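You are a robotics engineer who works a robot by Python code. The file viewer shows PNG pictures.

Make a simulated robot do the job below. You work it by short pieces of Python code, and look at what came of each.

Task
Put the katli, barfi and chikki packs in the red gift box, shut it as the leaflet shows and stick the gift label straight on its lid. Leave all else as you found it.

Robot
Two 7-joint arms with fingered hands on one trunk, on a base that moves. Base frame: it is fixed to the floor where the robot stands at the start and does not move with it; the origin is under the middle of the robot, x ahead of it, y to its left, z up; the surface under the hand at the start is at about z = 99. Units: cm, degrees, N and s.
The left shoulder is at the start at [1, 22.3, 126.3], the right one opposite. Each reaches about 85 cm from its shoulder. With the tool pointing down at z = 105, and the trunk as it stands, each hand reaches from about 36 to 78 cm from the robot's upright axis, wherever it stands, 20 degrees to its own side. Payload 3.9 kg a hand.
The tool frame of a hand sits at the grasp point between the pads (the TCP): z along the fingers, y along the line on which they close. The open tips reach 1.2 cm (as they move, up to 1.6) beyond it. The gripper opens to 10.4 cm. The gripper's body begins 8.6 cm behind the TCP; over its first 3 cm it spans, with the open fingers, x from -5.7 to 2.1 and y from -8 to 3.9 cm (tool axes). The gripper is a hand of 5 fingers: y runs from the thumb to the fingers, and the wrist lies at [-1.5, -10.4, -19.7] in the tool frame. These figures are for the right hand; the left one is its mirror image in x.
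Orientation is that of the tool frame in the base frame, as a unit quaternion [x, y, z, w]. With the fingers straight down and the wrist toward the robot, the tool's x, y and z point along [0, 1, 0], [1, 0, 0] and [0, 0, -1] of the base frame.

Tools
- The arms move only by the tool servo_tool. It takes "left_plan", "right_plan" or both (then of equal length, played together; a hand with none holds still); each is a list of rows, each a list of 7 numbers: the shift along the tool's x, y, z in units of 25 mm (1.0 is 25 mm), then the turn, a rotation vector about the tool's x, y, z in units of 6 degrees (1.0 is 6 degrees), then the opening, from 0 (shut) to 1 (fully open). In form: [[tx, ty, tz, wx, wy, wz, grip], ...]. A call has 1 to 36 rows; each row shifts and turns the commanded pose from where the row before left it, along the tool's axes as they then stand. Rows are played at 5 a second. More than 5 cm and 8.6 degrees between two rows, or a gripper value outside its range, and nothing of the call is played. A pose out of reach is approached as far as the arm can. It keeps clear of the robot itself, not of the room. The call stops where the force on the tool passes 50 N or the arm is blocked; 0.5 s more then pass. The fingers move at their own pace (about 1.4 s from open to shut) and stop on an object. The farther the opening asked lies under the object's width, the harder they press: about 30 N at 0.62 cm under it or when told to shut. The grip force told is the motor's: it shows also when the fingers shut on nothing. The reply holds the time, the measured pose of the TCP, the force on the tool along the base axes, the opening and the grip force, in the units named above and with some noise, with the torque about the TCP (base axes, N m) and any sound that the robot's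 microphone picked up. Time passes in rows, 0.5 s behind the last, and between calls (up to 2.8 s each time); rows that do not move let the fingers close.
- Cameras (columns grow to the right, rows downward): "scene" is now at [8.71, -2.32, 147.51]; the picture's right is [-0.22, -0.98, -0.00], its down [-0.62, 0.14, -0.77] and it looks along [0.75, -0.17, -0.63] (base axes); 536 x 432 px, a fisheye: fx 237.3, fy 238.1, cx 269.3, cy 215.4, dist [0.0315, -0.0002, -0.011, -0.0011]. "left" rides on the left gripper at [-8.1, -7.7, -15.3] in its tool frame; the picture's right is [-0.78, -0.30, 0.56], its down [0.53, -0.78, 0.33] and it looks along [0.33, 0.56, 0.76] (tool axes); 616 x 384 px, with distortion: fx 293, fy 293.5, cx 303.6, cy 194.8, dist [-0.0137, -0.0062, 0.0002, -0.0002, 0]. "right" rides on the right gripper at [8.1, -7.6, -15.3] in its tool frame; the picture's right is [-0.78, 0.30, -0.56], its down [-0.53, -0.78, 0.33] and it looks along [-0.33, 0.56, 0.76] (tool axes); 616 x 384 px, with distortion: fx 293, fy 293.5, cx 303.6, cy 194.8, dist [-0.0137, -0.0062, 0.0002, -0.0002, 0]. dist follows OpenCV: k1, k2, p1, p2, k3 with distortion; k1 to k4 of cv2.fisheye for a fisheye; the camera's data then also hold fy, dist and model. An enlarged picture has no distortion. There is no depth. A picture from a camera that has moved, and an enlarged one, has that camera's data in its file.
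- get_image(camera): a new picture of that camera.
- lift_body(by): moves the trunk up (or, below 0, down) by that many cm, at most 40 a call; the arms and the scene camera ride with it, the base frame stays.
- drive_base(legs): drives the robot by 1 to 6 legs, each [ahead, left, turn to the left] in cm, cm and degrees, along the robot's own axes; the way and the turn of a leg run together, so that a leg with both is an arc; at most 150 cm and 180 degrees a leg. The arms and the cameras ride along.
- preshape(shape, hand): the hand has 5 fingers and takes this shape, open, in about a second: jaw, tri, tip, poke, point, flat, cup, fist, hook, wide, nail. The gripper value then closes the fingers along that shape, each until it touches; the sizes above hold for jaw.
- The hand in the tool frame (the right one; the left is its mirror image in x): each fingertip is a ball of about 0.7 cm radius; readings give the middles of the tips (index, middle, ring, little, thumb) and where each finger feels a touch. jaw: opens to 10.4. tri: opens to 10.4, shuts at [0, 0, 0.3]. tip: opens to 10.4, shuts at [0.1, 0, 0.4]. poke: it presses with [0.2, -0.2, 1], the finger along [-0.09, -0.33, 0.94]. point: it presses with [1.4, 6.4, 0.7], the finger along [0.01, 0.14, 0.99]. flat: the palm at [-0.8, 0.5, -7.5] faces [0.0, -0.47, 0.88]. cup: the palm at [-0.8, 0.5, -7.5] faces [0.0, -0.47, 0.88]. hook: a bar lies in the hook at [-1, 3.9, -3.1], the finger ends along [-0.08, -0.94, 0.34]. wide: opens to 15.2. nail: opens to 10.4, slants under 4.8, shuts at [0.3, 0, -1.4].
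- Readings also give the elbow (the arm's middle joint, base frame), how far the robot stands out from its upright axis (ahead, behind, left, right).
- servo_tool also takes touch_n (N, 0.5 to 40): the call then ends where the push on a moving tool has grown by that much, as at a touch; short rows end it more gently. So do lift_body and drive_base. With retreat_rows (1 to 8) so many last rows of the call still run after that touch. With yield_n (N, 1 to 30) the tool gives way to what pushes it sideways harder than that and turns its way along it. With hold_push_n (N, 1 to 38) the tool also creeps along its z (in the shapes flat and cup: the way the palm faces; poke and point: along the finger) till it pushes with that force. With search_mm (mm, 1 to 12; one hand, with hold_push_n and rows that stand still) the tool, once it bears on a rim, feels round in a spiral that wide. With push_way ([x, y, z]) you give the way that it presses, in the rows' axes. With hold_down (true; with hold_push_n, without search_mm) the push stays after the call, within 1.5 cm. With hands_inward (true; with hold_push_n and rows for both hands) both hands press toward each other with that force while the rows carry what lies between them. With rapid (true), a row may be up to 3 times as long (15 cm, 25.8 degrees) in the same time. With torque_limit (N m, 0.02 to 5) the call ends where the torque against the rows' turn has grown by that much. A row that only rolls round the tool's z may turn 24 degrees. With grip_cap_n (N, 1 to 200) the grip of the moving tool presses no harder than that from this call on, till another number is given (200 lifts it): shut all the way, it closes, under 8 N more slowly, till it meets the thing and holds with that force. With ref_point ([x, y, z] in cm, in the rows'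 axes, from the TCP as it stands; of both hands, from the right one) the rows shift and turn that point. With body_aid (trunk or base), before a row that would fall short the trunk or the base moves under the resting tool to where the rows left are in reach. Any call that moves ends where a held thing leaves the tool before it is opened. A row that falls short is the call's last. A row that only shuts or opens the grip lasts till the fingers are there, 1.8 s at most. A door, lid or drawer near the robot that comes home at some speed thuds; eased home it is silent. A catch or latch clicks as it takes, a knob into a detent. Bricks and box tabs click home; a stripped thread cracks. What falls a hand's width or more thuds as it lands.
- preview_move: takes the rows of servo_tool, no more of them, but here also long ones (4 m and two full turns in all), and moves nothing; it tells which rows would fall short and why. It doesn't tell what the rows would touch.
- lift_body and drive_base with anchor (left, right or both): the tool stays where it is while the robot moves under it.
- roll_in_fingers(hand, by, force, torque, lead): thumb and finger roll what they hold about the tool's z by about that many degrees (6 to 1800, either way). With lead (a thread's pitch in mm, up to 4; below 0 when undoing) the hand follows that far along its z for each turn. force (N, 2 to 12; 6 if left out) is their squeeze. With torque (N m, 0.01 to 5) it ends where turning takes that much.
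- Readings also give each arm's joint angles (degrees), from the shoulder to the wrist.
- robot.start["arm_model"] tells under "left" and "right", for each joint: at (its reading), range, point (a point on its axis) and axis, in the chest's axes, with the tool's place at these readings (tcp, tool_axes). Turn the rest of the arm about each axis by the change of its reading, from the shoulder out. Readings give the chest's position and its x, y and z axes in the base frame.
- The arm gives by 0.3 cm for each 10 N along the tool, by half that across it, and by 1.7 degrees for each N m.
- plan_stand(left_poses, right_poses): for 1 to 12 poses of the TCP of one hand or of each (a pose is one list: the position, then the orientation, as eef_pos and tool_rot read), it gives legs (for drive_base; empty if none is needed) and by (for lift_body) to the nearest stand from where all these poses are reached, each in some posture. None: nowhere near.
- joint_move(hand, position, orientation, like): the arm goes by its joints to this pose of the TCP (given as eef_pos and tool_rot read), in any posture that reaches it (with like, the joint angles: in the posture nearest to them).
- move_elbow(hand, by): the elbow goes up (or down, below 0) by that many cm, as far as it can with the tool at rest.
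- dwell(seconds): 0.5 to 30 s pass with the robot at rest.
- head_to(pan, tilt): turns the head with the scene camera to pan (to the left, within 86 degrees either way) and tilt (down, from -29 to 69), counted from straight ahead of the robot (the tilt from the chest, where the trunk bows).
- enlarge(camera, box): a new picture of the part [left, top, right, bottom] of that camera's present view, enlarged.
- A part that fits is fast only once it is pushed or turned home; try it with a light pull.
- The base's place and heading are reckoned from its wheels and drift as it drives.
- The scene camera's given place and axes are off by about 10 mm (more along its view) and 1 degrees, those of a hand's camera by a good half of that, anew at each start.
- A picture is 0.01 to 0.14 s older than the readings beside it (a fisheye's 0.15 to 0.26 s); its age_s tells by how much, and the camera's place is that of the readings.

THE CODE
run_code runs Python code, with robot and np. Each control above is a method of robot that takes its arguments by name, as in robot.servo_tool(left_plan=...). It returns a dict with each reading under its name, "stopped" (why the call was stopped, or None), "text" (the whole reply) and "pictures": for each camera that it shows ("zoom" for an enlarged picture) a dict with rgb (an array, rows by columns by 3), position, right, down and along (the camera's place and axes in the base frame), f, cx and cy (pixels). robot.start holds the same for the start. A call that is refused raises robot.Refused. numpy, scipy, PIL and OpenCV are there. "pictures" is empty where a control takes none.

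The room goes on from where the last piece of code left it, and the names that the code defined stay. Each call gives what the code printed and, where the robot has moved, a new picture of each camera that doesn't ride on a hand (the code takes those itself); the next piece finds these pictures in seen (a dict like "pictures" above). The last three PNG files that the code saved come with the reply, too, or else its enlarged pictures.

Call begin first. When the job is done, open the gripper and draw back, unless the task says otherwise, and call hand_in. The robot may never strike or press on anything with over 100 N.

Request:
begin()

```text
The code runs in /workdir/runs/start0.
time_s: 0.0
left_eef_pos: [48.82, 3.88, 123.76]
left_tool_rot: [0.707, 0.707, -0.001, -0.001]
left_contact_force: [-0.2, 0.1, 0.0]
left_moment: [-0.01, 0.04, 0.03]
left_gripper_width: 10.38
left_gripper_force: 0.0
left_shape: jaw
left_fingertips: [[-0.66, 5.74, 0.23], [1.12, 5.99, 0.42], [2.79, 5.94, 0.02], [4.3, 5.68, -1.87], [-0.04, -5.98, 0.22]]
left_joint angles: [95.9, 20.6, -65.2, 98.3, 62.1, -105.1, 67.5]
left_elbow: [32.18, 31.78, 130.44]
right_eef_pos: [45.15, -40.14, 126.31]
right_tool_rot: [0.707, 0.708, 0.0, -0.001]
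right_contact_force: [-0.1, -0.4, 0.6]
right_moment: [0.03, -0.03, 0.0]
right_gripper_width: 10.35
right_gripper_force: 0.0
right_shape: jaw
right_fingertips: [[0.68, 5.81, 0.36], [-1.15, 5.84, 0.37], [-2.91, 5.94, -0.09], [-4.34, 5.72, -1.95], [0.01, -5.9, 0.18]]
right_joint angles: [-4.3, 145.0, -5.3, 100.3, 142.5, -37.2, 2.7]
right_elbow: [5.11, -41.23, 152.76]
trunk travel left (down, up): [-37.7, 1.5]
robot x, y, heading: [-0.35, 0.11, 0.1]
stands out: [56.4, 31.3, 39.0, 48.2]
chest position: [-2.8, -0.17, 126.22]
chest axes: [[1.0, 0.0, -0.0024], [0.0, 1.0, 0.0012], [0.0024, -0.0012, 1.0]]
head pan, tilt: [-12.7, 39.2]
at 0 s; pictures: scene
```

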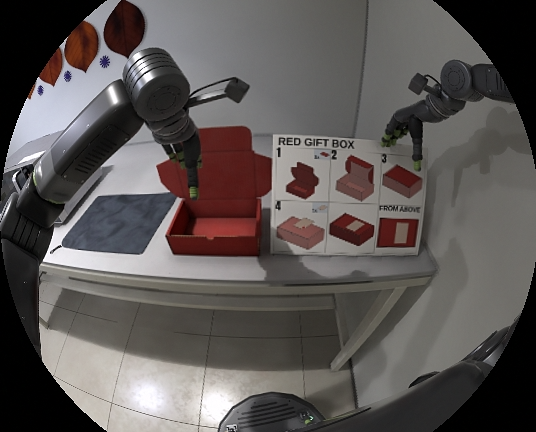

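```python
from PIL import Image
import os, json
def save(p, name, scale=1):
    im=Image.fromarray(np.asarray(p['rgb']).astype(np.uint8))
    if scale!=1: im=im.resize((int(im.width*scale),int(im.height*scale)),Image.LANCZOS)
    im.save(name)
r=robot.enlarge(camera='scene',box=[265,125,435,265])
print(r['text']); save(r['pictures']['zoom'],'z.png')
print(r['pictures']['zoom']['rgb'].shape)
for c in ['left','right']:
    r=robot.get_image(camera=c); print(r['text']); save(r['pictures'][c],c+'.png',1.5)
print(robot.start.keys())
print(robot.start['arm_model'])
```

```text
2.53 times; it has an f, cx and cy of its own
(536, 536, 3)
taken
taken
dict_keys(['stopped', 'text', 'time_s', 'left_eef_pos', 'left_tool_rot', 'left_contact_force', 'left_moment', 'left_gripper_width', 'left_gripper_force', 'left_shape', 'left_fingertips', 'left_joint angles', 'left_elbow', 'right_eef_pos', 'right_tool_rot', 'right_contact_force', 'right_moment', 'right_gripper_width', 'right_gripper_force', 'right_shape', 'right_fingertips', 'right_joint angles', 'right_elbow', 'trunk travel left (down, up)', 'robot x, y, heading', 'stands out', 'chest position', 'chest axes', 'head pan, tilt', 'pictures', 'arm_model'])
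{'left': {'at': [95.85, 20.56, -65.2, 98.29, 62.07, -105.15, 67.53], 'range': [[-66.0, 170.0], [-23.0, 147.0], [-147.0, 147.0], [2.0, 144.0], [-164.0, 164.0], [-115.0, 115.0], [-172.0, 172.0]], 'point': [[3.86, 15.51, 0.04], [3.86, 22.46, 0.03], [13.01, 25.91, 0.98], [34.92, 32.27, 4.08], [38.16, 24.1, 8.59], [40.98, 5.77, 17.49], [44.3, 5.77, 13.1]], 'axis': [[0.0, -1.0, 0.0012], [-0.1031, 0.0012, 0.9947], [-0.9313, -0.3513, -0.0961], [0.2401, -0.3939, -0.8873], [-0.1368, 0.8912, -0.4326], [-0.7366, -0.3835, -0.5571], [-0.6036, 0.0012, 0.7973]], 'slides': [False, False, False, False, False, False, False], 'tcp': [51.46, 4.24, -2.21], 'tool_axes': [[-0.0003, 1.0, -0.0018], [1.0, 0.0003, 0.0022], [0.0022, -0.0018, -1.0]]}, 'right': {'at': [-4.28, 144.98, -5.31, 100.26, 142.53, -37.22, 2.66], 'range': [[-66.0, 170.0], [-23.0, 147.0], [-147.0, 147.0], [2.0, 144.0], [-164.0, 164.0], [-115.0, 115.0], [-172.0, 172.0]], 'point': [[3.86, -15.2, 0.08], [3.86, -22.15, 0.09], [4.45, -27.78, 8.12], [7.81, -41.07, 26.62], [17.6, -41.96, 25.57], [37.39, -41.4, 20.03], [40.71, -41.4, 15.64]], 'axis': [[0.0, -1.0, 0.0012], [-0.9973, 0.0001, 0.0735], [0.0602, -0.5729, 0.8174], [0.1342, 0.8161, 0.5621], [0.9626, 0.0274, -0.2696], [0.0367, -0.9989, 0.0295], [0.6041, -0.0013, -0.7969]], 'slides': [False, False, False, False, False, False, False], 'tcp': [47.89, -39.93, 0.33], 'tool_axes': [[0.0003, 1.0, -0.0014], [1.0, -0.0003, 0.0029], [0.0029, -0.0014, -1.0]]}}
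at 0 s; pictures: z.png, left.png, right.png
```

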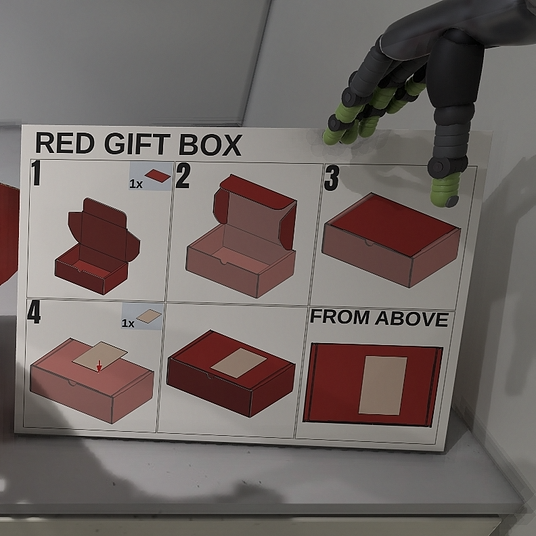

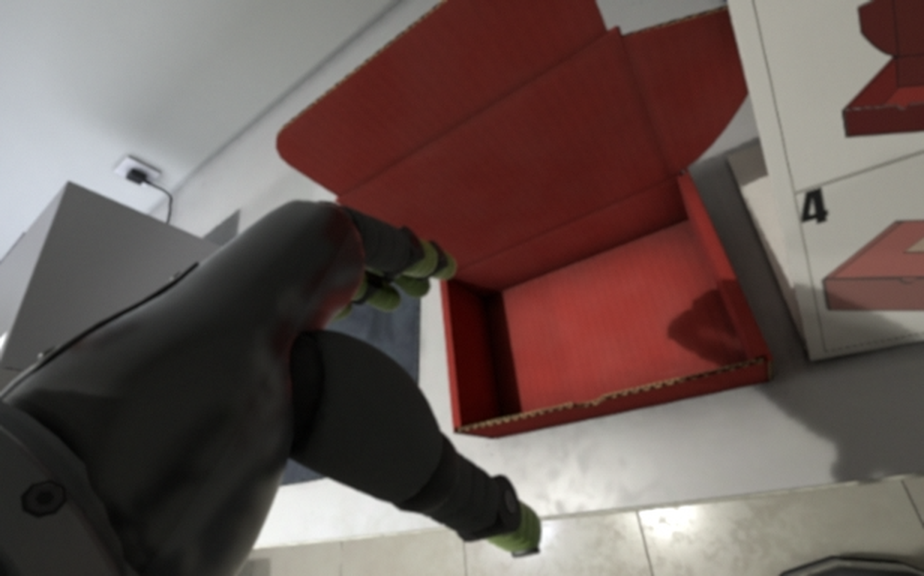

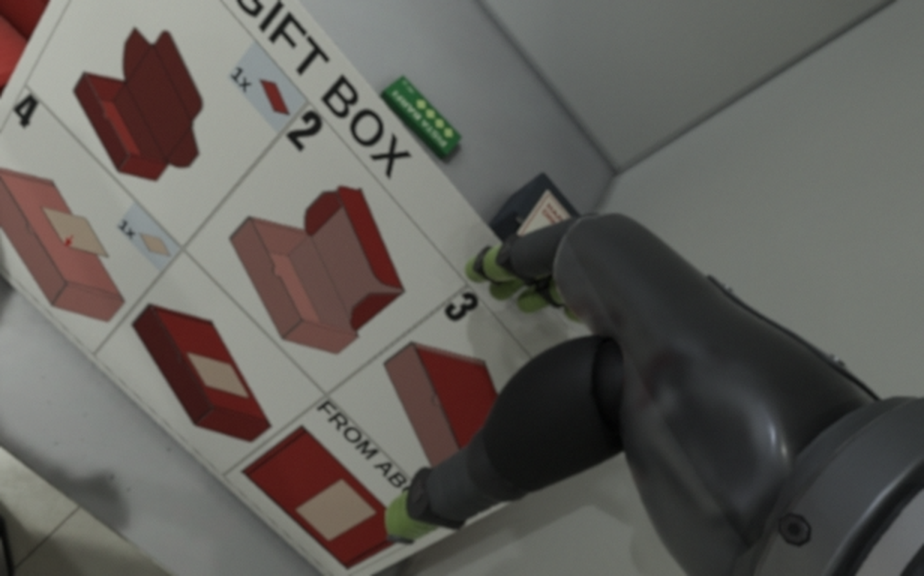

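```python
def zoom(cam, box, name=None):
    r=robot.enlarge(camera=cam,box=box); p=r['pictures']['zoom']
    if name: save(p,name)
    return p
a=zoom('scene',[272,145,332,205]); b=zoom('scene',[322,145,382,205]); c=zoom('scene',[372,147,432,207])
d=zoom('scene',[270,195,330,255]); e=zoom('scene',[322,197,382,257]); f=zoom('scene',[368,197,428,257])
Image.fromarray(np.hstack([x['rgb'] for x in (a,b,c)])).save('a.png')
Image.fromarray(np.hstack([x['rgb'] for x in (d,e,f)])).save('b.png')
zoom('scene',[140,110,290,270],'c.png')
print({k:v for k,v in a.items() if k!='rgb'})
print({k:v for k,v in robot.start['pictures']['scene'].items() if k!='rgb'})
```

```text
{'position': array([  8.71,  -2.32, 147.51]), 'right': array([-2.203e-01, -9.754e-01, -7.000e-04]), 'down': array([-0.619 ,  0.1403, -0.7728]), 'along': array([ 0.7539, -0.1698, -0.6347]), 'f': 1999.5, 'cx': -21.3, 'cy': 622.5, 'age_s': 0.188}
{'position': array([  8.71,  -2.32, 147.51]), 'right': array([-2.203e-01, -9.754e-01, -7.000e-04]), 'down': array([-0.619 ,  0.1403, -0.7728]), 'along': array([ 0.7539, -0.1698, -0.6347]), 'f': 237.3, 'cx': 269.3, 'cy': 215.4, 'fy': 238.1, 'dist': array([ 0.0315, -0.0002, -0.011 , -0.0011]), 'model': 'fisheye', 'age_s': 0.188}
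at 0 s; pictures: a.png, b.png, c.png
```

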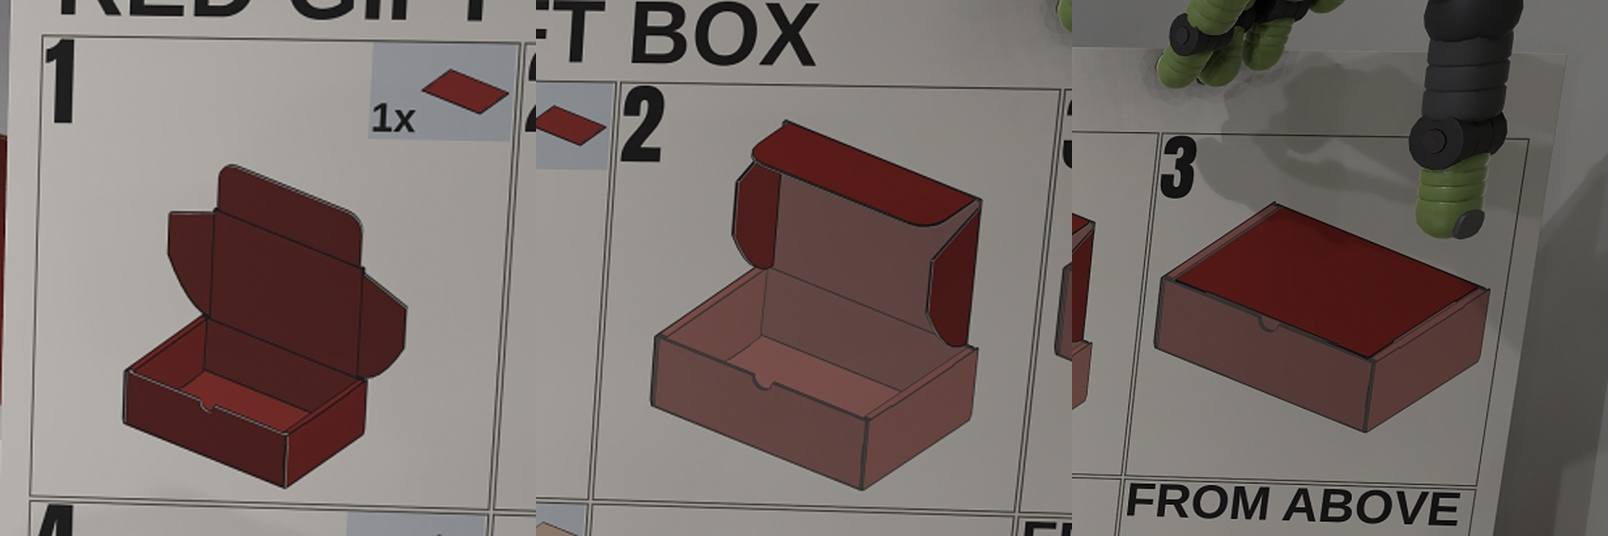

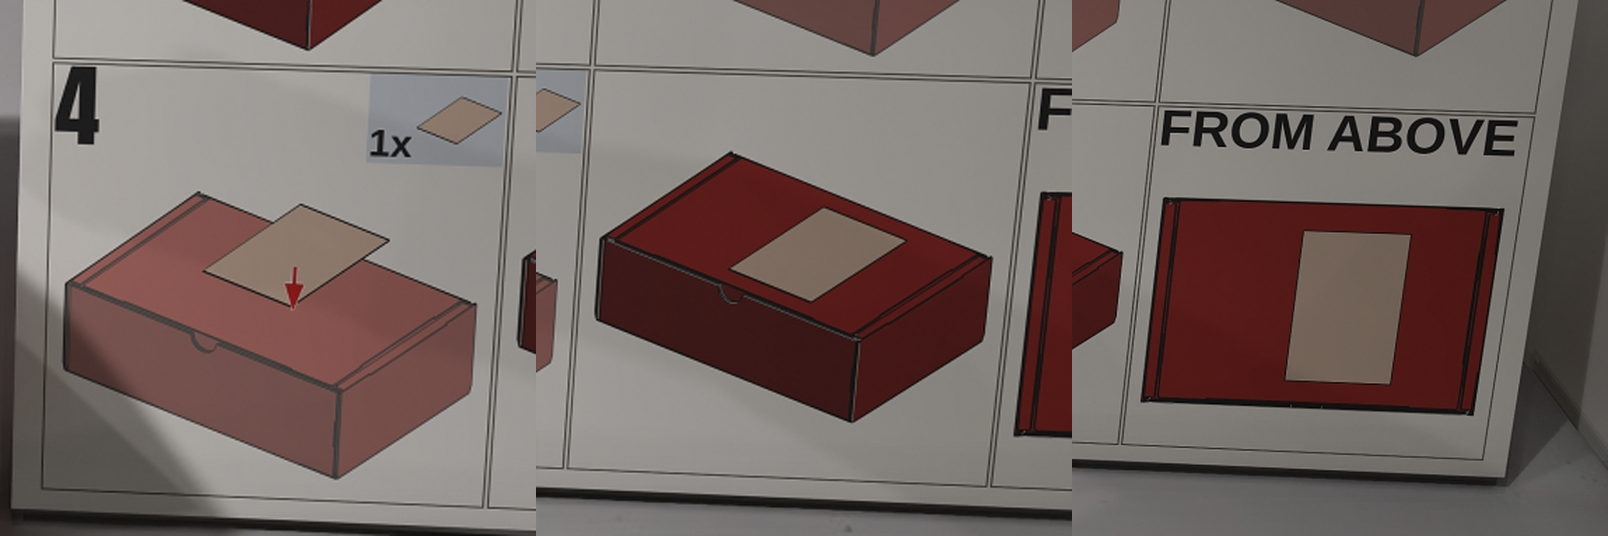

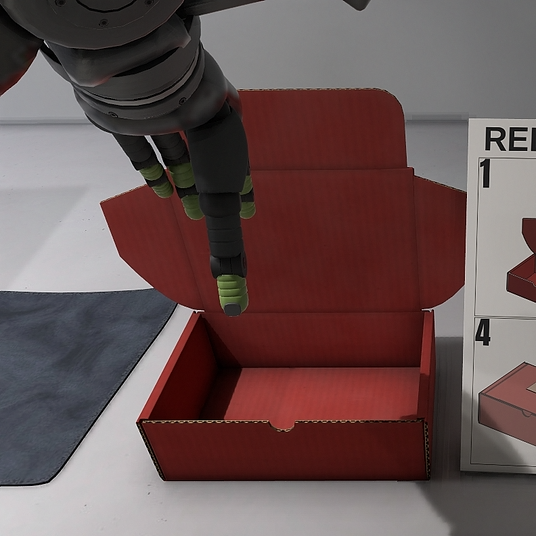

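```python
import time, cv2
from scipy.spatial.transform import Rotation as Rot
np.set_printoptions(precision=2,suppress=True,linewidth=160)
S={'r':robot.start}
def upd(r):
    if 'left_eef_pos' in r: S['r']=r
    return r
def ray(p,u,v):
    f=p['f']; fy=p.get('fy',f)
    if 'dist' in p and p['dist'] is not None:
        K=np.array([[f,0,p['cx']],[0,fy,p['cy']],[0,0,1.]]); pt=np.array([[[u,v]]],float)
        if p.get('model')=='fisheye':
            x,y=cv2.fisheye.undistortPoints(pt,K,np.array(p['dist'],float))[0,0]
        else:
            x,y=cv2.undistortPoints(pt,K,np.array(p['dist'],float))[0,0]
    else:
        x=(u-p['cx'])/f; y=(v-p['cy'])/fy
    d=np.array(p['along'])+x*np.array(p['right'])+y*np.array(p['down'])
    return np.array(p['position'],float), d/np.linalg.norm(d)
def onz(p,u,v,z):
    o,d=ray(p,u,v); return o+d*(z-o[2])/d[2]
def onplane(p,u,v,p0,n):
    o,d=ray(p,u,v); n=np.array(n,float); return o+d*np.dot(np.array(p0)-o,n)/np.dot(d,n)
def proj(p,X):
    X=np.atleast_2d(np.array(X,float))-np.array(p['position'])
    c=np.stack([X@np.array(p['right']),X@np.array(p['down']),X@np.array(p['along'])],1)
    f=p['f']; fy=p.get('fy',f); K=np.array([[f,0,p['cx']],[0,fy,p['cy']],[0,0,1.]])
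    if p.get('model')=='fisheye':
        return cv2.fisheye.projectPoints(c[None],np.zeros(3),np.zeros(3),K,np.array(p['dist'],float))[0][0]
    D=np.array(p['dist'],float) if p.get('dist') is not None else np.zeros(5)
    return cv2.projectPoints(c,np.zeros(3),np.zeros(3),K,D)[0][:,0]
def tri(obs):
    A=np.zeros((3,3)); b=np.zeros(3); rs=[]
    for p,u,v in obs:
        o,d=ray(p,u,v); M=np.eye(3)-np.outer(d,d); A+=M; b+=M@o; rs.append((o,M))
    X=np.linalg.solve(A,b); return X,[round(float(np.linalg.norm(M@(X-o))),2) for o,M in rs]
def img(cam,name=None,scale=1.5):
    p=robot.get_image(camera=cam)['pictures'][cam]
    if name: save(p,name,scale)
    return p
s0=robot.start['pictures']['scene']
zb=zoom('scene',[140,110,290,270])
for n,(u,v) in dict(fl=(163,481),fr=(429,480)).items(): print(n,onz(zb,u,v,99))
print('leaflet bottom', onz(s0,271,254,99), onz(s0,418,255,99))
print('table edge',onz(s0,100,271,99),onz(s0,250,281,99),onz(s0,436,273,99))
r=upd(robot.head_to(pan=45,tilt=30)); print(r['text']); a=img('scene','a.png',1.6)
r=upd(robot.head_to(pan=-60,tilt=30)); b=img('scene','b.png',1.6)
r=upd(robot.head_to(pan=0,tilt=35)); 
```

```text
fl [55.13 14.82 99.  ]
fr [49.87 -8.95 99.  ]
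leaflet bottom [ 50.22 -12.13  99.  ] [ 38.25 -54.72  99.  ]
table edge [52.44 38.35 99.  ] [42.68 -5.09 99.  ] [ 30.43 -56.24  99.  ]
time_s: 1.7
left_eef_pos: [48.83, 3.84, 123.76]
left_tool_rot: [0.707, 0.707, 0.0, -0.002]
left_contact_force: [-0.6, -0.4, 0.1]
left_moment: [0.0, 0.01, -0.02]
left_gripper_width: 10.38
left_gripper_force: 0.0
left_shape: jaw
left_fingertips: [[-0.66, 5.74, 0.23], [1.12, 5.99, 0.42], [2.79, 5.94, 0.02], [4.3, 5.68, -1.87], [-0.04, -5.98, 0.22]]
left_joint angles: [95.9, 20.5, -65.2, 98.2, 62.1, -105.2, 67.5]
left_elbow: [32.04, 31.88, 130.17]
right_eef_pos: [45.18, -40.15, 126.29]
right_tool_rot: [0.707, 0.708, 0.0, -0.001]
right_contact_force: [0.4, 0.0, -0.2]
right_moment: [-0.01, 0.06, 0.03]
right_gripper_width: 10.35
right_gripper_force: 0.0
right_shape: jaw
right_fingertips: [[0.68, 5.81, 0.36], [-1.15, 5.84, 0.37], [-2.91, 5.94, -0.09], [-4.34, 5.72, -1.95], [0.01, -5.9, 0.18]]
right_joint angles: [-4.4, 144.9, -5.2, 100.1, 142.6, -37.3, 2.6]
right_elbow: [5.11, -41.23, 152.76]
trunk travel left (down, up): [-37.7, 1.5]
robot x, y, heading: [-0.35, 0.11, 0.1]
stands out: [56.4, 31.3, 39.0, 48.2]
chest position: [-2.8, -0.16, 126.22]
chest axes: [[1.0, 0.0, -0.0024], [0.0, 1.0, 0.0012], [0.0024, -0.0012, 1.0]]
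head pan, tilt: [45.1, 30.1]
at 6 s; pictures: scene, a.png, b.png
```

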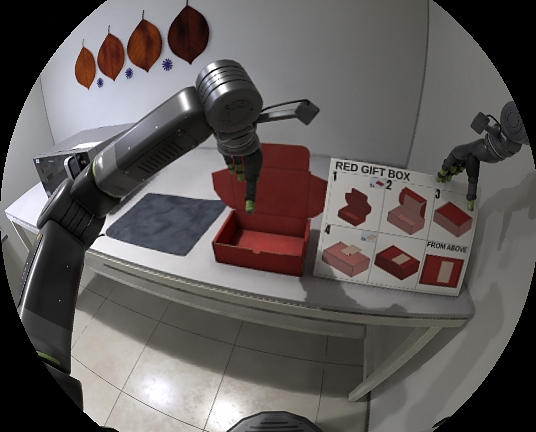

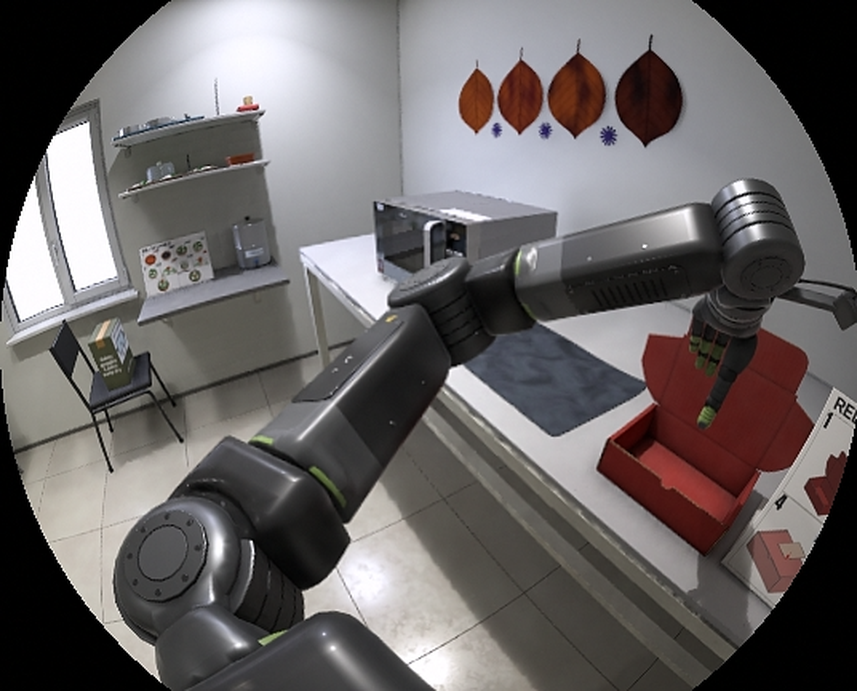

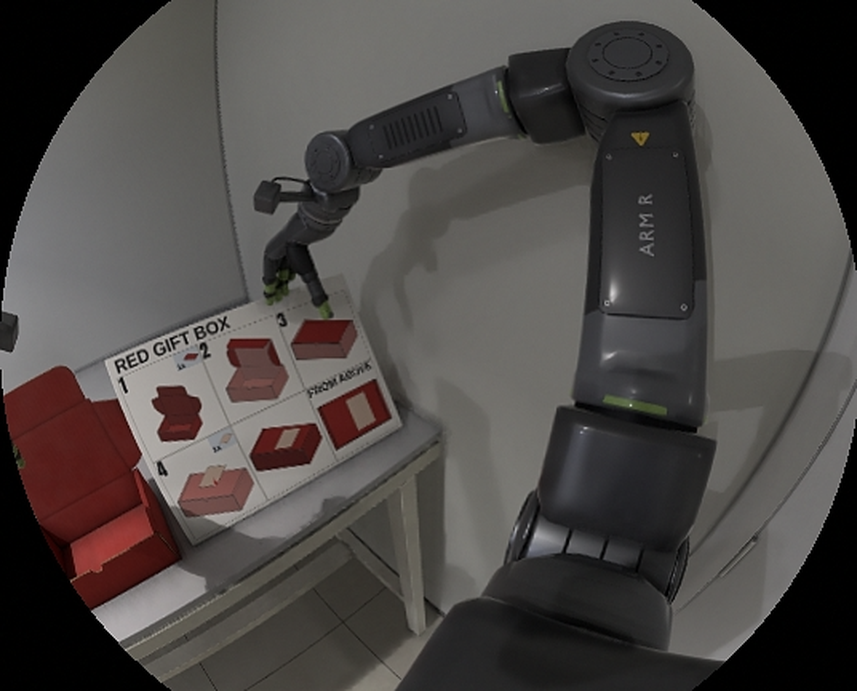

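```python
def pose(h):
    r=S['r']; return np.array(r[h+'_eef_pos'],float), Rot.from_quat(r[h+'_tool_rot'])
def grip(h): return float(np.clip(S['r'][h+'_gripper_width']/10.4,0,1))
G={'left':1.0,'right':1.0}
def rows_between(p0,R0,p1,R1,g0,g1,step=3.0,ang=7.0,n=None):
    rv=(R0.inv()*R1).as_rotvec(); d=np.linalg.norm(p1-p0)
    if n is None: n=max(1,int(np.ceil(max(d/step,np.degrees(np.linalg.norm(rv))/ang))))
    rows=[]; R=R0
    for i in range(n):
        t=R.inv().apply((p1-p0)/n)/2.5; w=np.degrees(rv/n)/6
        rows.append([float(x) for x in (*t,*w,g0+(g1-g0)*(i+1)/n)]); R=R*Rot.from_rotvec(rv/n)
    return rows
def plan(h,wps,step=3.0,ang=7.0,g=None,start=None):
    p,R=start if start else pose(h); gg=G[h] if g is None else g; rows=[]
    for w in wps:
        p1=np.array(w[0],float) if w[0] is not None else p; R1=w[1] if len(w)>1 and w[1] is not None else R
        rows+=rows_between(p,R,p1,R1,gg,gg,step,ang); p,R=p1,R1
    return rows
def brief(r,hs=('left','right')):
    s='stopped=%s t=%.1f'%(r.get('stopped'),r.get('time_s',0))
    for h in hs:
        s+='\n %s pos %s F %s M %s w %.2f gf %.1f elbow %s q %s'%(h,np.array(r[h+'_eef_pos']),np.array(r[h+'_contact_force']),np.array(r[h+'_moment']),r[h+'_gripper_width'],r[h+'_gripper_force'],np.round(r[h+'_elbow']),np.round(r[h+'_joint angles']))
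    std=('time_s','left_eef','right_eef','left_tool','right_tool','left_contact_force','right_contact_force','left_moment','right_moment','left_gripper','right_gripper','left_shape','right_shape','left_fingertips','right_fingertips','left_joint','right_joint','left_elbow','right_elbow','trunk travel','robot x','stands out','chest ','head pan')
    for l in r['text'].split('\n'):
        if l.strip() and not l.startswith(std): s+='\n  > '+l
    print(s)
def go(h,wps,step=3.0,ang=7.0,g=None,quiet=False,**kw):
    if g is not None: G[h]=g
    rows=plan(h,wps,step,ang)
    for i in range(0,len(rows),36):
        r=upd(robot.servo_tool(**{h+'_plan':rows[i:i+36]},**kw))
        if r['stopped']: break
    if not quiet or r['stopped']: brief(r,(h,))
    return r
def prev(h,wps):
    rows=plan(h,wps,step=30,ang=45)
    r=robot.preview_move(**{h+'_plan':rows}); print(r['text']); return r
DOWN=Rot.from_matrix(np.array([[0,1,0],[1,0,0],[0,0,-1]]).T)
def Rz(a): return Rot.from_euler('z',a,degrees=True)
def Rax(ax,a): ax=np.array(ax,float); return Rot.from_rotvec(ax/np.linalg.norm(ax)*np.radians(a))
prev('right',[([45,-38,140],DOWN),([58,-28,140],DOWN)])
prev('left',[([48,10,135],DOWN)])
```

```text
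every row is in reach
right fingertips at the last pose, as now bent (base frame): [[63.7, -27.4, 139.8], [63.8, -29.1, 139.7], [63.8, -30.8, 140.1], [63.6, -32.3, 142.0], [52.0, -28.0, 139.9]]
every row is in reach
left fingertips at the last pose, as now bent (base frame): [[53.6, 9.6, 134.8], [53.7, 11.3, 134.7], [53.8, 13.0, 135.1], [53.5, 14.6, 137.0], [41.9, 10.2, 134.9]]
at 6 s; pictures: scene
```

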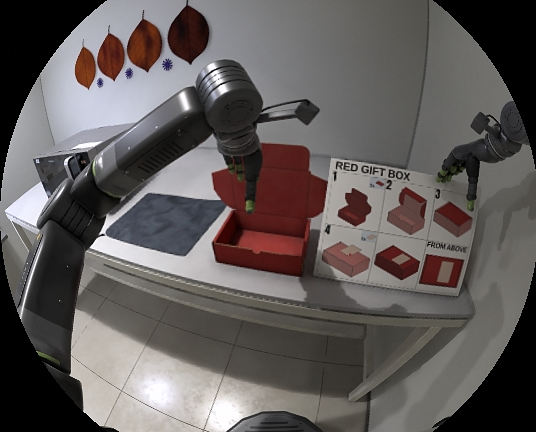

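```python
go('right',[([45,-40,134],DOWN),([47,-38,140],DOWN)])
R1=img('right','a.png')
go('right',[([60,-28,140],DOWN)])
R2=img('right','b.png')
```

```text
stopped=stopped in row 4 (right hand): the arm was blocked (forearm on something outside); the commanded pose is now the measured one t=7.4
 right pos [ 45.12 -39.29 132.71] F [0.9 1.5 0.9] M [ 0.   -0.02 -0.01] w 10.40 gf 0.2 elbow [  4. -44. 151.] q [ -2. 139.   5.  92. 134. -53.   6.]
  > right joints allow a turn about the tool's z of: [100.0, -100.0]
  > the right forearm leant on something, up to 65 N
  > hardest press of base, trunk or arm so far: 61 N
  > stops so far: 1
  > stopped in row 4 (right hand): the arm was blocked (forearm on something outside); the commanded pose is now the measured one
stopped=stopped in row 1 (right hand): the arm was blocked (forearm on something outside); the commanded pose is now the measured one t=9.2
 right pos [ 44.99 -40.03 132.47] F [ 0.  -0.1 -0.6] M [ 0.01 -0.01  0.01] w 10.40 gf 0.1 elbow [  4. -43. 152.] q [ -2. 141.   3.  93. 138. -52.   5.]
  > right joints allow a turn about the tool's z of: [100.0, -100.0]
  > the right forearm leant on something, up to 59 N
  > hardest press of base, trunk or arm so far: 61 N
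  > stops so far: 2
  > stopped in row 1 (right hand): the arm was blocked (forearm on something outside); the commanded pose is now the measured one
at 9 s; hardest press of base, trunk or arm so far: 61 N; pictures: scene, a.png, b.png
```

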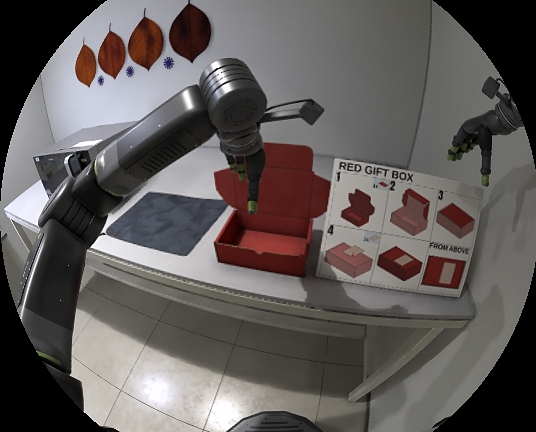

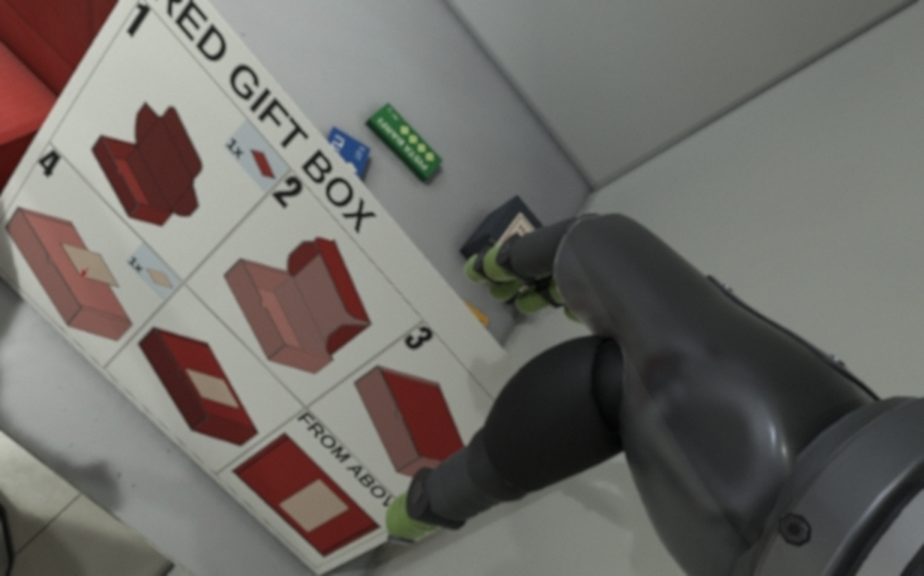

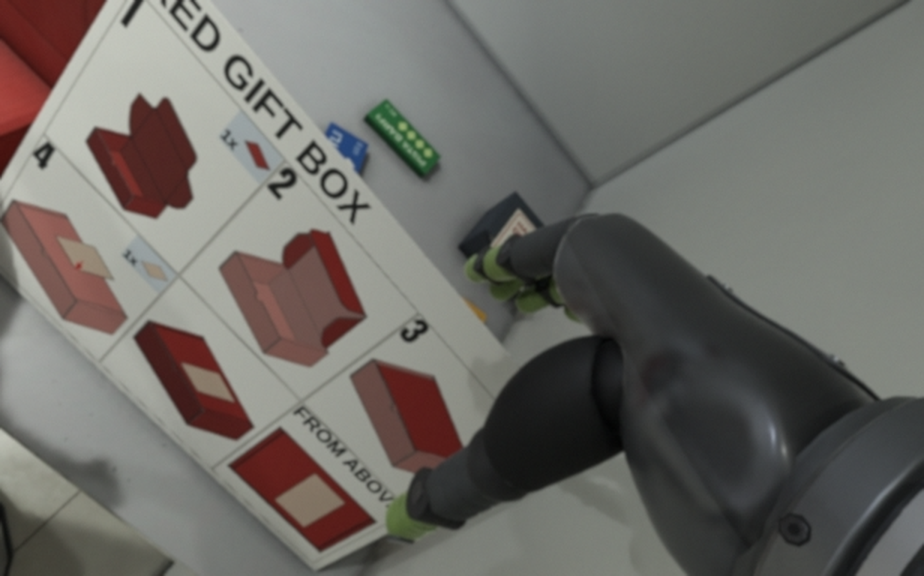

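```python
class Halt(Exception): pass
def go(h,wps,step=3.0,ang=7.0,g=None,quiet=False,ok=False,**kw):
    if g is not None: G[h]=g
    rows=plan(h,wps,step,ang)
    for i in range(0,len(rows),36):
        r=upd(robot.servo_tool(**{h+'_plan':rows[i:i+36]},**kw))
        if r['stopped']: break
    if not quiet or r['stopped']: brief(r,(h,))
    if r['stopped'] and not ok: raise Halt(r['stopped'])
    return r
r=upd(robot.drive_base(legs=[[0,22,0]])); brief(r); print(r['robot x, y, heading'])
if not r['stopped']:
    r=upd(robot.drive_base(legs=[[0,0,-13]])); brief(r); print(r['robot x, y, heading'], r['stands out'])
```

```text
stopped=None t=10.8
 left pos [ 48.67  27.14 123.74] F [1. 1. 1.] M [-0.08 -0.02 -0.04] w 10.38 gf 0.0 elbow [ 32.  54. 130.] q [  96.   20.  -65.   98.   62. -105.   68.]
 right pos [ 44.92 -16.96 132.71] F [0.6 0.9 0.4] M [-0.09  0.02 -0.02] w 10.40 gf 0.2 elbow [  4. -20. 152.] q [ -3. 142.   4.  92. 138. -51.   6.]
  > the right forearm leant on something, up to 27 N
  > hardest press of base, trunk or arm so far: 61 N
  > stops so far: 2
[-0.08, 22.55, 0.0]
stopped=None t=12.5
 left pos [ 48.41  15.6  123.83] F [ 0.2 -0.5  0.1] M [ 0.03 -0.01 -0.01] w 10.38 gf 0.0 elbow [ 38.  46. 130.] q [  96.   21.  -65.   98.   62. -105.   67.]
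 right pos [ 34.94 -26.62 132.42] F [ 0.2 -0.5 -0.2] M [0.01 0.   0.04] w 10.40 gf 0.0 elbow [ -5. -20. 152.] q [ -3. 142.   4.  92. 138. -51.   6.]
  > hardest press of base, trunk or arm so far: 61 N
  > stops so far: 2
[0.09, 22.49, -12.9] [56.4, 31.3, 39.0, 49.4]
at 13 s; hardest press of base, trunk or arm so far: 61 N; pictures: scene
```

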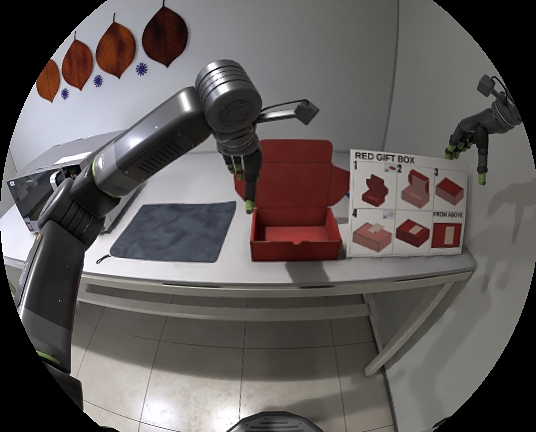

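```python
TH=-13.0; RT=Rz(TH); RTi=RT.inv()
def cvp(p):
    q=dict(p)
    for k in ('position','right','down','along'): q[k]=RTi.apply(np.array(p[k],float))
    return q
def upd(r):
    r=dict(r)
    if 'left_eef_pos' in r:
        for h in ('left','right'):
            for k in ('_eef_pos','_contact_force','_moment','_elbow'):
                r[h+k]=RTi.apply(np.array(r[h+k],float))
            r[h+'_tool_rot']=(RTi*Rot.from_quat(r[h+'_tool_rot'])).as_quat()
        x,y,hd=r['robot x, y, heading']; r['base']=np.array([*RTi.apply([x,y,0])[:2],hd-TH])
        r['chest']=RTi.apply(np.array(r['chest position'],float))
        S['r']=r
    return r
def img(cam,name=None,scale=1.5):
    p=cvp(robot.get_image(camera=cam)['pictures'][cam])
    if name: save(p,name,scale)
    return p
def zoom(cam, box, name=None, scale=1):
    p=cvp(robot.enlarge(camera=cam,box=[int(round(x)) for x in box])['pictures']['zoom'])
    if name: save(p,name,scale)
    return p
def toB(p,R): return [float(x) for x in RT.apply(np.array(p,float))],[float(x) for x in (RT*R).as_quat()]
def prev(h,wps):
    rows=plan(h,wps,step=30,ang=45)
    r=robot.preview_move(**{h+'_plan':rows}); print('\n'.join(l for l in r['text'].split('\n') if 'fingertips at' not in l)); return r
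R1=cvp(R1);R2=cvp(R2); s0=cvp(s0); zb=cvp(zb)
r=upd(robot.dwell(seconds=0.5)); brief(r); print(r['base'],r['chest'])
s1=img('scene')
print('leaflet top R', tri([(s0,424,141),(s1,468,158)]), 'top L', tri([(s0,273,134),(s1,349,149)]))
print('corner wall', onz(R1,594/1.5,188/1.5,99), 'green',onz(R1,403/1.5,141/1.5,101),'dark',onz(R1,500/1.5,225/1.5,103))
prev('right',[([40,-16,140],DOWN),([58,-12,140],DOWN)])
```

```text
stopped=None t=13.0
 left pos [ 43.68  26.28 123.87] F [-0.17 -0.14  0.2 ] M [-0.02  0.01  0.01] w 10.38 gf 0.0 elbow [ 27.  54. 130.] q [  96.   21.  -65.   98.   62. -105.   67.]
 right pos [ 40.1  -17.95 132.51] F [0.35 0.7  0.8 ] M [ 0.01  0.   -0.02] w 10.40 gf 0.0 elbow [ -1. -21. 152.] q [ -3. 142.   4.  92. 138. -51.   6.]
  > left_mean force: [0.29, 0.1, -0.22]
  > right_mean force: [0.24, -0.1, 0.36]
  > hardest press of base, trunk or arm so far: 61 N
  > stops so far: 2
[-4.97 21.93  0.1 ] [ -7.88  21.81 126.24]
leaflet top R (array([ 59.35, -38.67, 130.54]), [0.23, 0.23]) top L (array([ 68.24,  -0.95, 126.29]), [0.18, 0.18])
corner wall [132.19 -47.04  99.  ] green [ 94.28 -14.59 101.  ] dark [ 95.72 -33.76 103.  ]
right hand would fall short: row 2 (row 2: joint 2 at its end (1 is at the shoulder); short by 3.2 cm and 0.0 degrees; another posture of the arm reaches the last pose; with body_aid the robot looks for a place from which the rows are in reach)
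at 13 s; hardest press of base, trunk or arm so far: 61 N; pictures: scene
```

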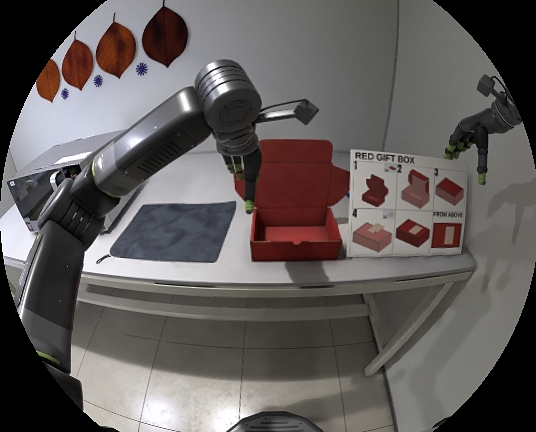

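```python
def pitch(a,yaw=0): # fingers tilted forward by a degrees from straight down
    return Rz(yaw)*Rax([0,1,0],-a)*DOWN
print(pitch(20).as_matrix())
prev('right',[([40,-18,142],DOWN),([58,-20,146],pitch(10,15))])
prev('right',[([40,-18,142],DOWN),([62,-18,146],pitch(20,15))])
```

```text
[[ 0.    0.94  0.34]
 [ 1.    0.    0.  ]
 [ 0.    0.34 -0.94]]
right hand would fall short: row 2 (row 2: joint 2 at its end (1 is at the shoulder); short by 4.6 cm and 4.0 degrees; no clear posture reaches the last pose from here; it does with the base 20.0 cm ahead and 0.0 to the left; it does with the tool turned by [1.0, -30.0, 0.0] degrees about the base axes; with body_aid the robot looks for a place from which the rows are in reach)
right hand would fall short: row 2 (row 2: joint 2 at its end (1 is at the shoulder); short by 4.3 cm and 5.0 degrees; no clear posture reaches the last pose from here; it does with the base 10.0 cm ahead and 0.0 to the left; it does with the tool turned by [1.0, -30.0, 0.0] degrees about the base axes; with body_aid the robot looks for a place from which the rows are in reach)
at 13 s; hardest press of base, trunk or arm so far: 61 N; pictures: scene
```

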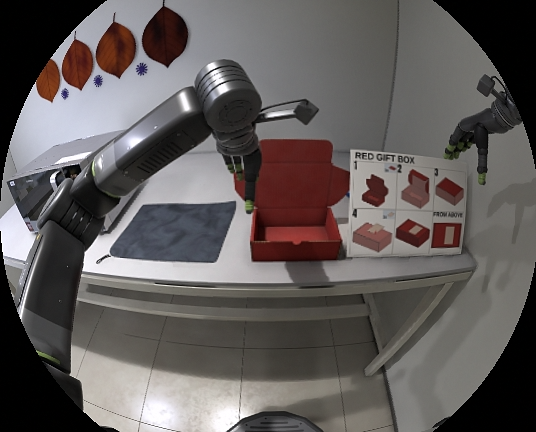

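```python
from scipy.optimize import least_squares
AM=robot.start['arm_model']
def chestT(r=None):
    r=r or S['r']; A=np.array(r['chest axes'],float).T
    return r['chest'], RTi.as_matrix()@A
def fk(h,q,ch=None):
    m=AM[h]; c,A=ch or chestT(); R=np.eye(3); t=np.zeros(3); pts=[]
    for i in range(7):
        p=np.array(m['point'][i]); pts.append(R@p+t)
        Ri=Rot.from_rotvec(np.array(m['axis'][i])/np.linalg.norm(m['axis'][i])*np.radians(q[i]-m['at'][i])).as_matrix()
        t=t+R@(p-Ri@p); R=R@Ri
    tcp=R@np.array(m['tcp'])+t; Rt=R@np.array(m['tool_axes']).T
    return c+A@tcp, Rot.from_matrix(A@Rt), np.array([c+A@p for p in pts])
for h in ('left','right'):
    p,R,pts=fk(h,S['r'][h+'_joint angles']); print(p,pose(h)[0],np.degrees((R.inv()*pose(h)[1]).magnitude())); print(pts)
def ik(h,p,R,q0,ch=None,wreg=0.003):
    rg=np.array(AM[h]['range']); lo=rg[:,0]+3; hi=rg[:,1]-3; q0=np.clip(q0,lo+.01,hi-.01)
    def f(q):
        pp,RR,_=fk(h,q,ch); return np.r_[pp-p,np.degrees((RR*R.inv()).as_rotvec())*0.5,wreg*(q-q0)]
    s=least_squares(f,q0,bounds=(lo,hi),max_nfev=60); return s.x,np.linalg.norm(s.fun[:6])
def iks(h,p,R,ch=None,n=12,seed=0):
    rng=np.random.default_rng(seed); rg=np.array(AM[h]['range']); out=[]
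    for i in range(n):
        q,e=ik(h,np.array(p,float),R,rng.uniform(rg[:,0],rg[:,1])*0.8,ch,wreg=0.0005)
        if e<0.3: out.append((q,fk(h,q,ch)[2][3]))
    return out
upd(robot.head_to(pan=0,tilt=69)); sd=img('scene','a.png',2)
upd(robot.head_to(pan=-20,tilt=35))
```

```text
[ 43.58  26.42 123.86] [ 43.68  26.28 123.87] 0.019877207579133537
[[ -4.09  37.33 126.29]
 [ -4.12  44.28 126.29]
 [  5.01  47.8  127.21]
 [ 26.88  54.31 130.25]
 [ 30.19  46.16 134.74]
 [ 33.17  27.84 143.61]
 [ 36.47  27.87 139.21]]
[ 40.03 -17.68 132.59] [ 40.1  -17.95 132.51] 0.13808969942596816
[[ -3.95   6.63 126.29]
 [ -3.91  -0.32 126.29]
 [ -3.5   -6.35 134.05]
 [ -0.53 -20.28 152.13]
 [  9.28 -20.68 153.29]
 [ 29.75 -18.93 152.42]
 [ 33.02 -18.97 147.99]]
at 16 s; hardest press of base, trunk or arm so far: 61 N; pictures: scene, a.png
```

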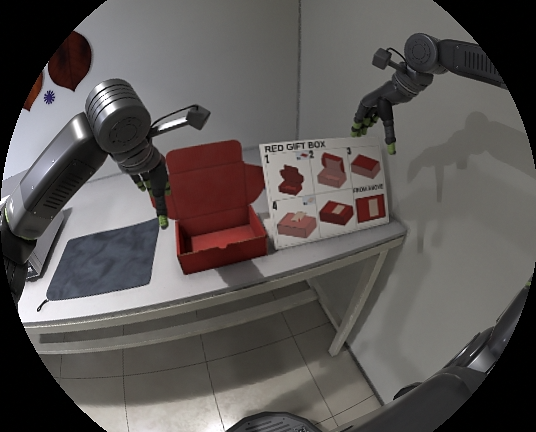

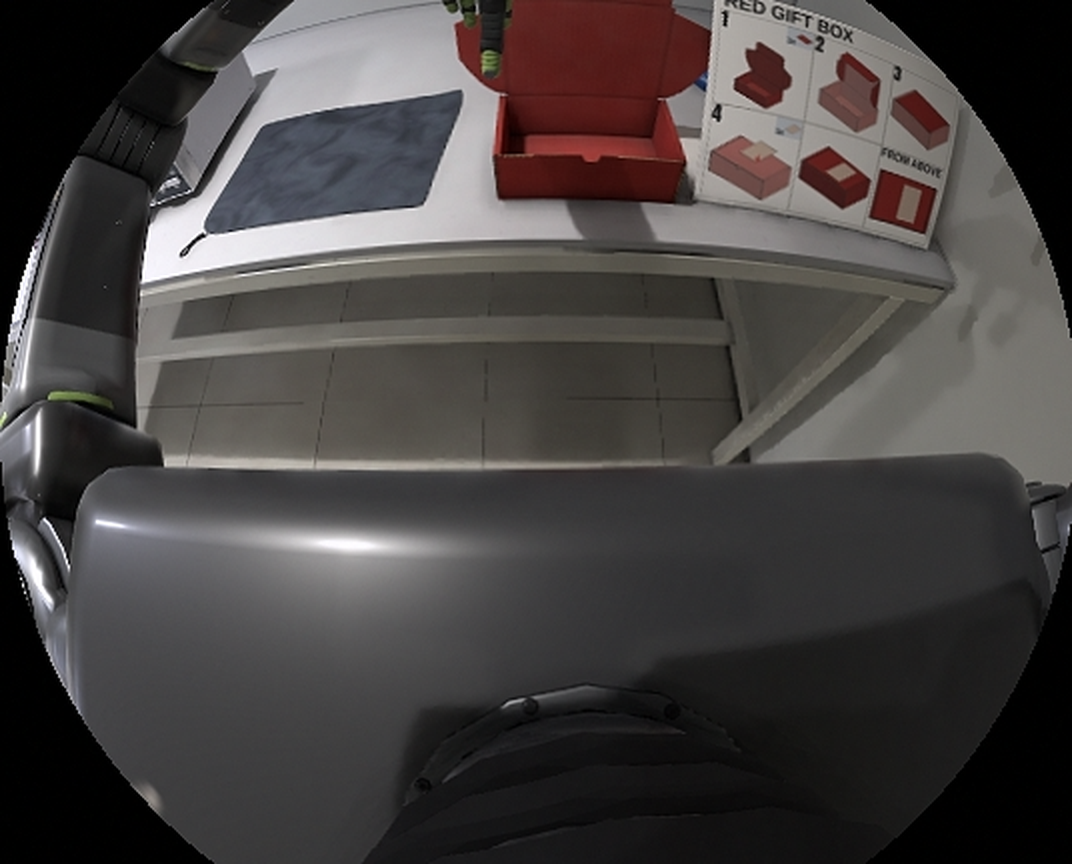

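```python
prev('left',[([38,42,130],pitch(10))])
go('left',[([38,42,130],pitch(10))])
go('right',[([41,-14,141],pitch(5,10))])
upd(robot.head_to(pan=-15,tilt=35))
s2=img('scene'); z2=zoom('scene',[170,120,330,280],'a.png',2)
R3=img('right','b.png')
```

```text
every row is in reach
stopped=None t=17.5
 left pos [ 37.82  41.98 130.  ] F [-0.13  0.58  0.2 ] M [-0.03  0.05  0.  ] w 10.34 gf 0.1 elbow [ 17.  69. 132.] q [ 104.   51.  -61.  119.   73. -101.   61.]
  > left joints allow a turn about the tool's z of: [200.0, -140.0]
  > hardest press of base, trunk or arm so far: 61 N
  > stops so far: 2
stopped=None t=19.6
 right pos [ 41.   -14.13 141.19] F [0.15 0.24 0.4 ] M [-0.   -0.03  0.  ] w 10.40 gf 0.1 elbow [  1. -23. 150.] q [ -8. 135.  27.  82. 132. -65.   4.]
  > right joints allow a turn about the tool's z of: [90.0, -80.0]
  > hardest press of base, trunk or arm so far: 61 N
  > stops so far: 2
at 21 s; hardest press of base, trunk or arm so far: 61 N; pictures: scene, a.png, b.png
```

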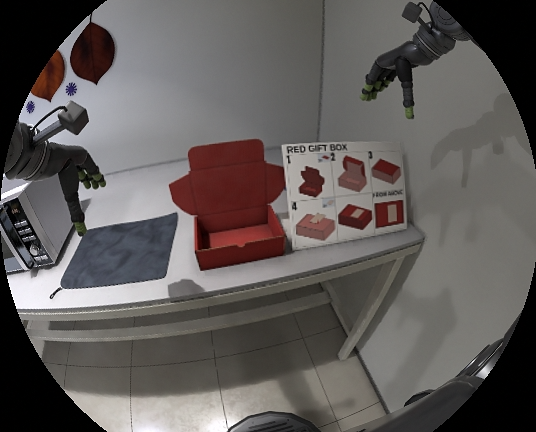

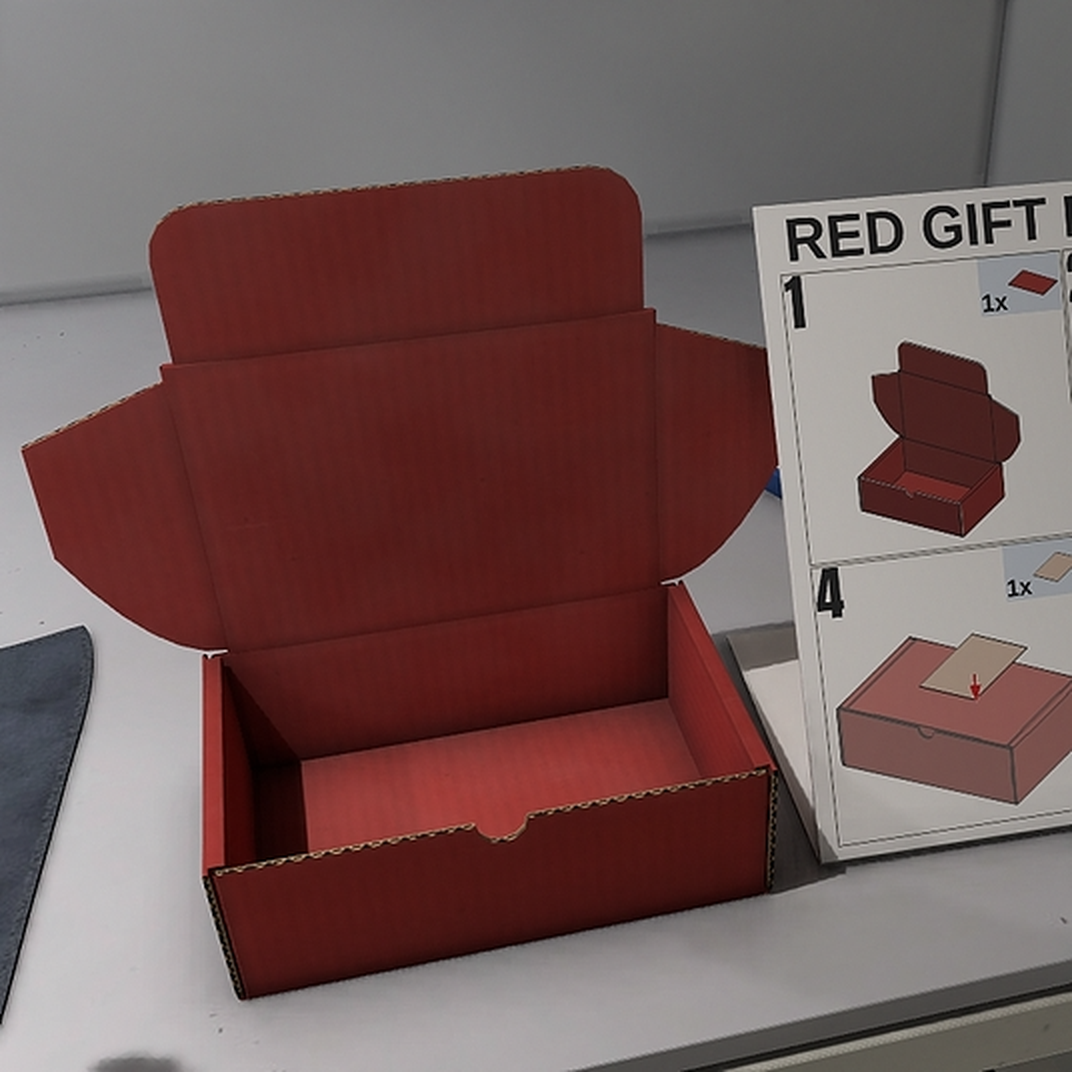

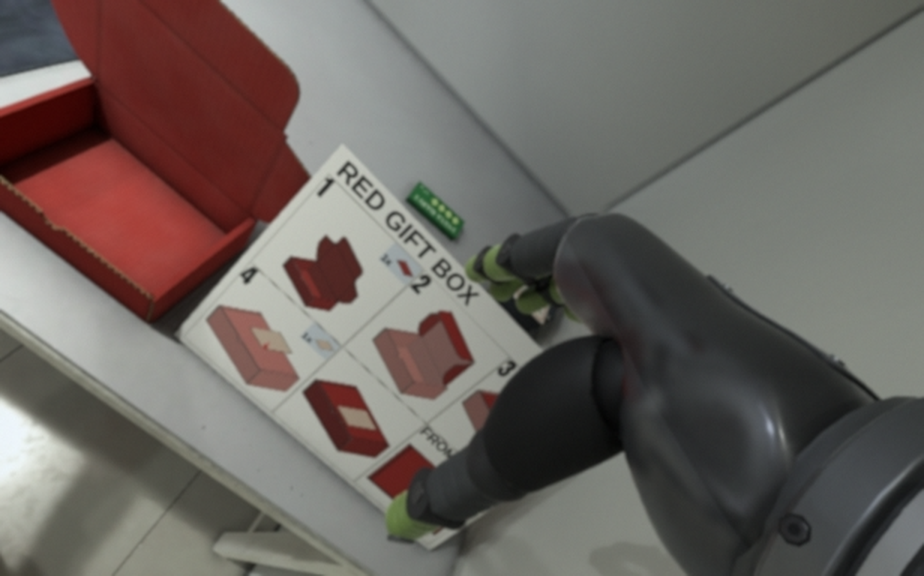

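```python
print('microwave bottom right front',onz(s1,104,229,99), onz(s2,54,267,99))
print('mat',[onz(s1,*x,99) for x in [(111,258),(217,262),(236,202),(143,204)]])
print('table corner',onz(s2,424,239,99),'wall/floor',onz(s2,388,412,0),onz(s2,352,352,0))
for n,(u,v) in dict(fl=(243,998),fr=(769,892),lf=(822,863)).items(): print(n,onz(z2,u/2,v/2,99))
print('leaflet TL',tri([(s2,282,144),(R3,342/1.5,144/1.5),(s0,273,134)]))
r=upd(robot.drive_base(legs=[[18,0,0]])); brief(r); print(r['base'],r['stands out'])
R4=img('right','b.png')
```

```text
microwave bottom right front [64.46 86.29 99.  ] [60.44 82.67 99.  ]
mat [array([49.64, 73.69, 99.  ]), array([50.61, 37.16, 99.  ]), array([82.89, 35.41, 99.  ]), array([82.01, 76.13, 99.  ])]
table corner [ 43.11 -48.57  99.  ] wall/floor [ -1.43 -50.72   0.  ] [ 45.6  -47.25   0.  ]
fl [50.35 26.61 99.  ]
fr [50.65  2.21 99.  ]
lf [51.88 -0.9  99.  ]
leaflet TL (array([ 61.56,  -0.33, 128.25]), [0.84, 0.65, 0.61])
stopped=None t=22.8
 left pos [ 56.77  42.27 129.84] F [-0.2  -0.46  0.4 ] M [-0.04  0.01 -0.02] w 10.34 gf 0.0 elbow [ 35.  69. 132.] q [ 104.   51.  -61.  119.   73. -101.   61.]
 right pos [ 59.93 -13.9  141.05] F [ 1.1  -0.77  0.2 ] M [-0.01 -0.03 -0.03] w 10.40 gf 0.0 elbow [ 20. -23. 150.] q [ -8. 135.  27.  82. 132. -65.   3.]
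  > hardest press of base, trunk or arm so far: 61 N
  > stops so far: 2
[13.59 21.83  0.3 ] [53.7, 31.2, 54.1, 52.3]
at 23 s; hardest press of base, trunk or arm so far: 61 N; pictures: scene, b.png
```

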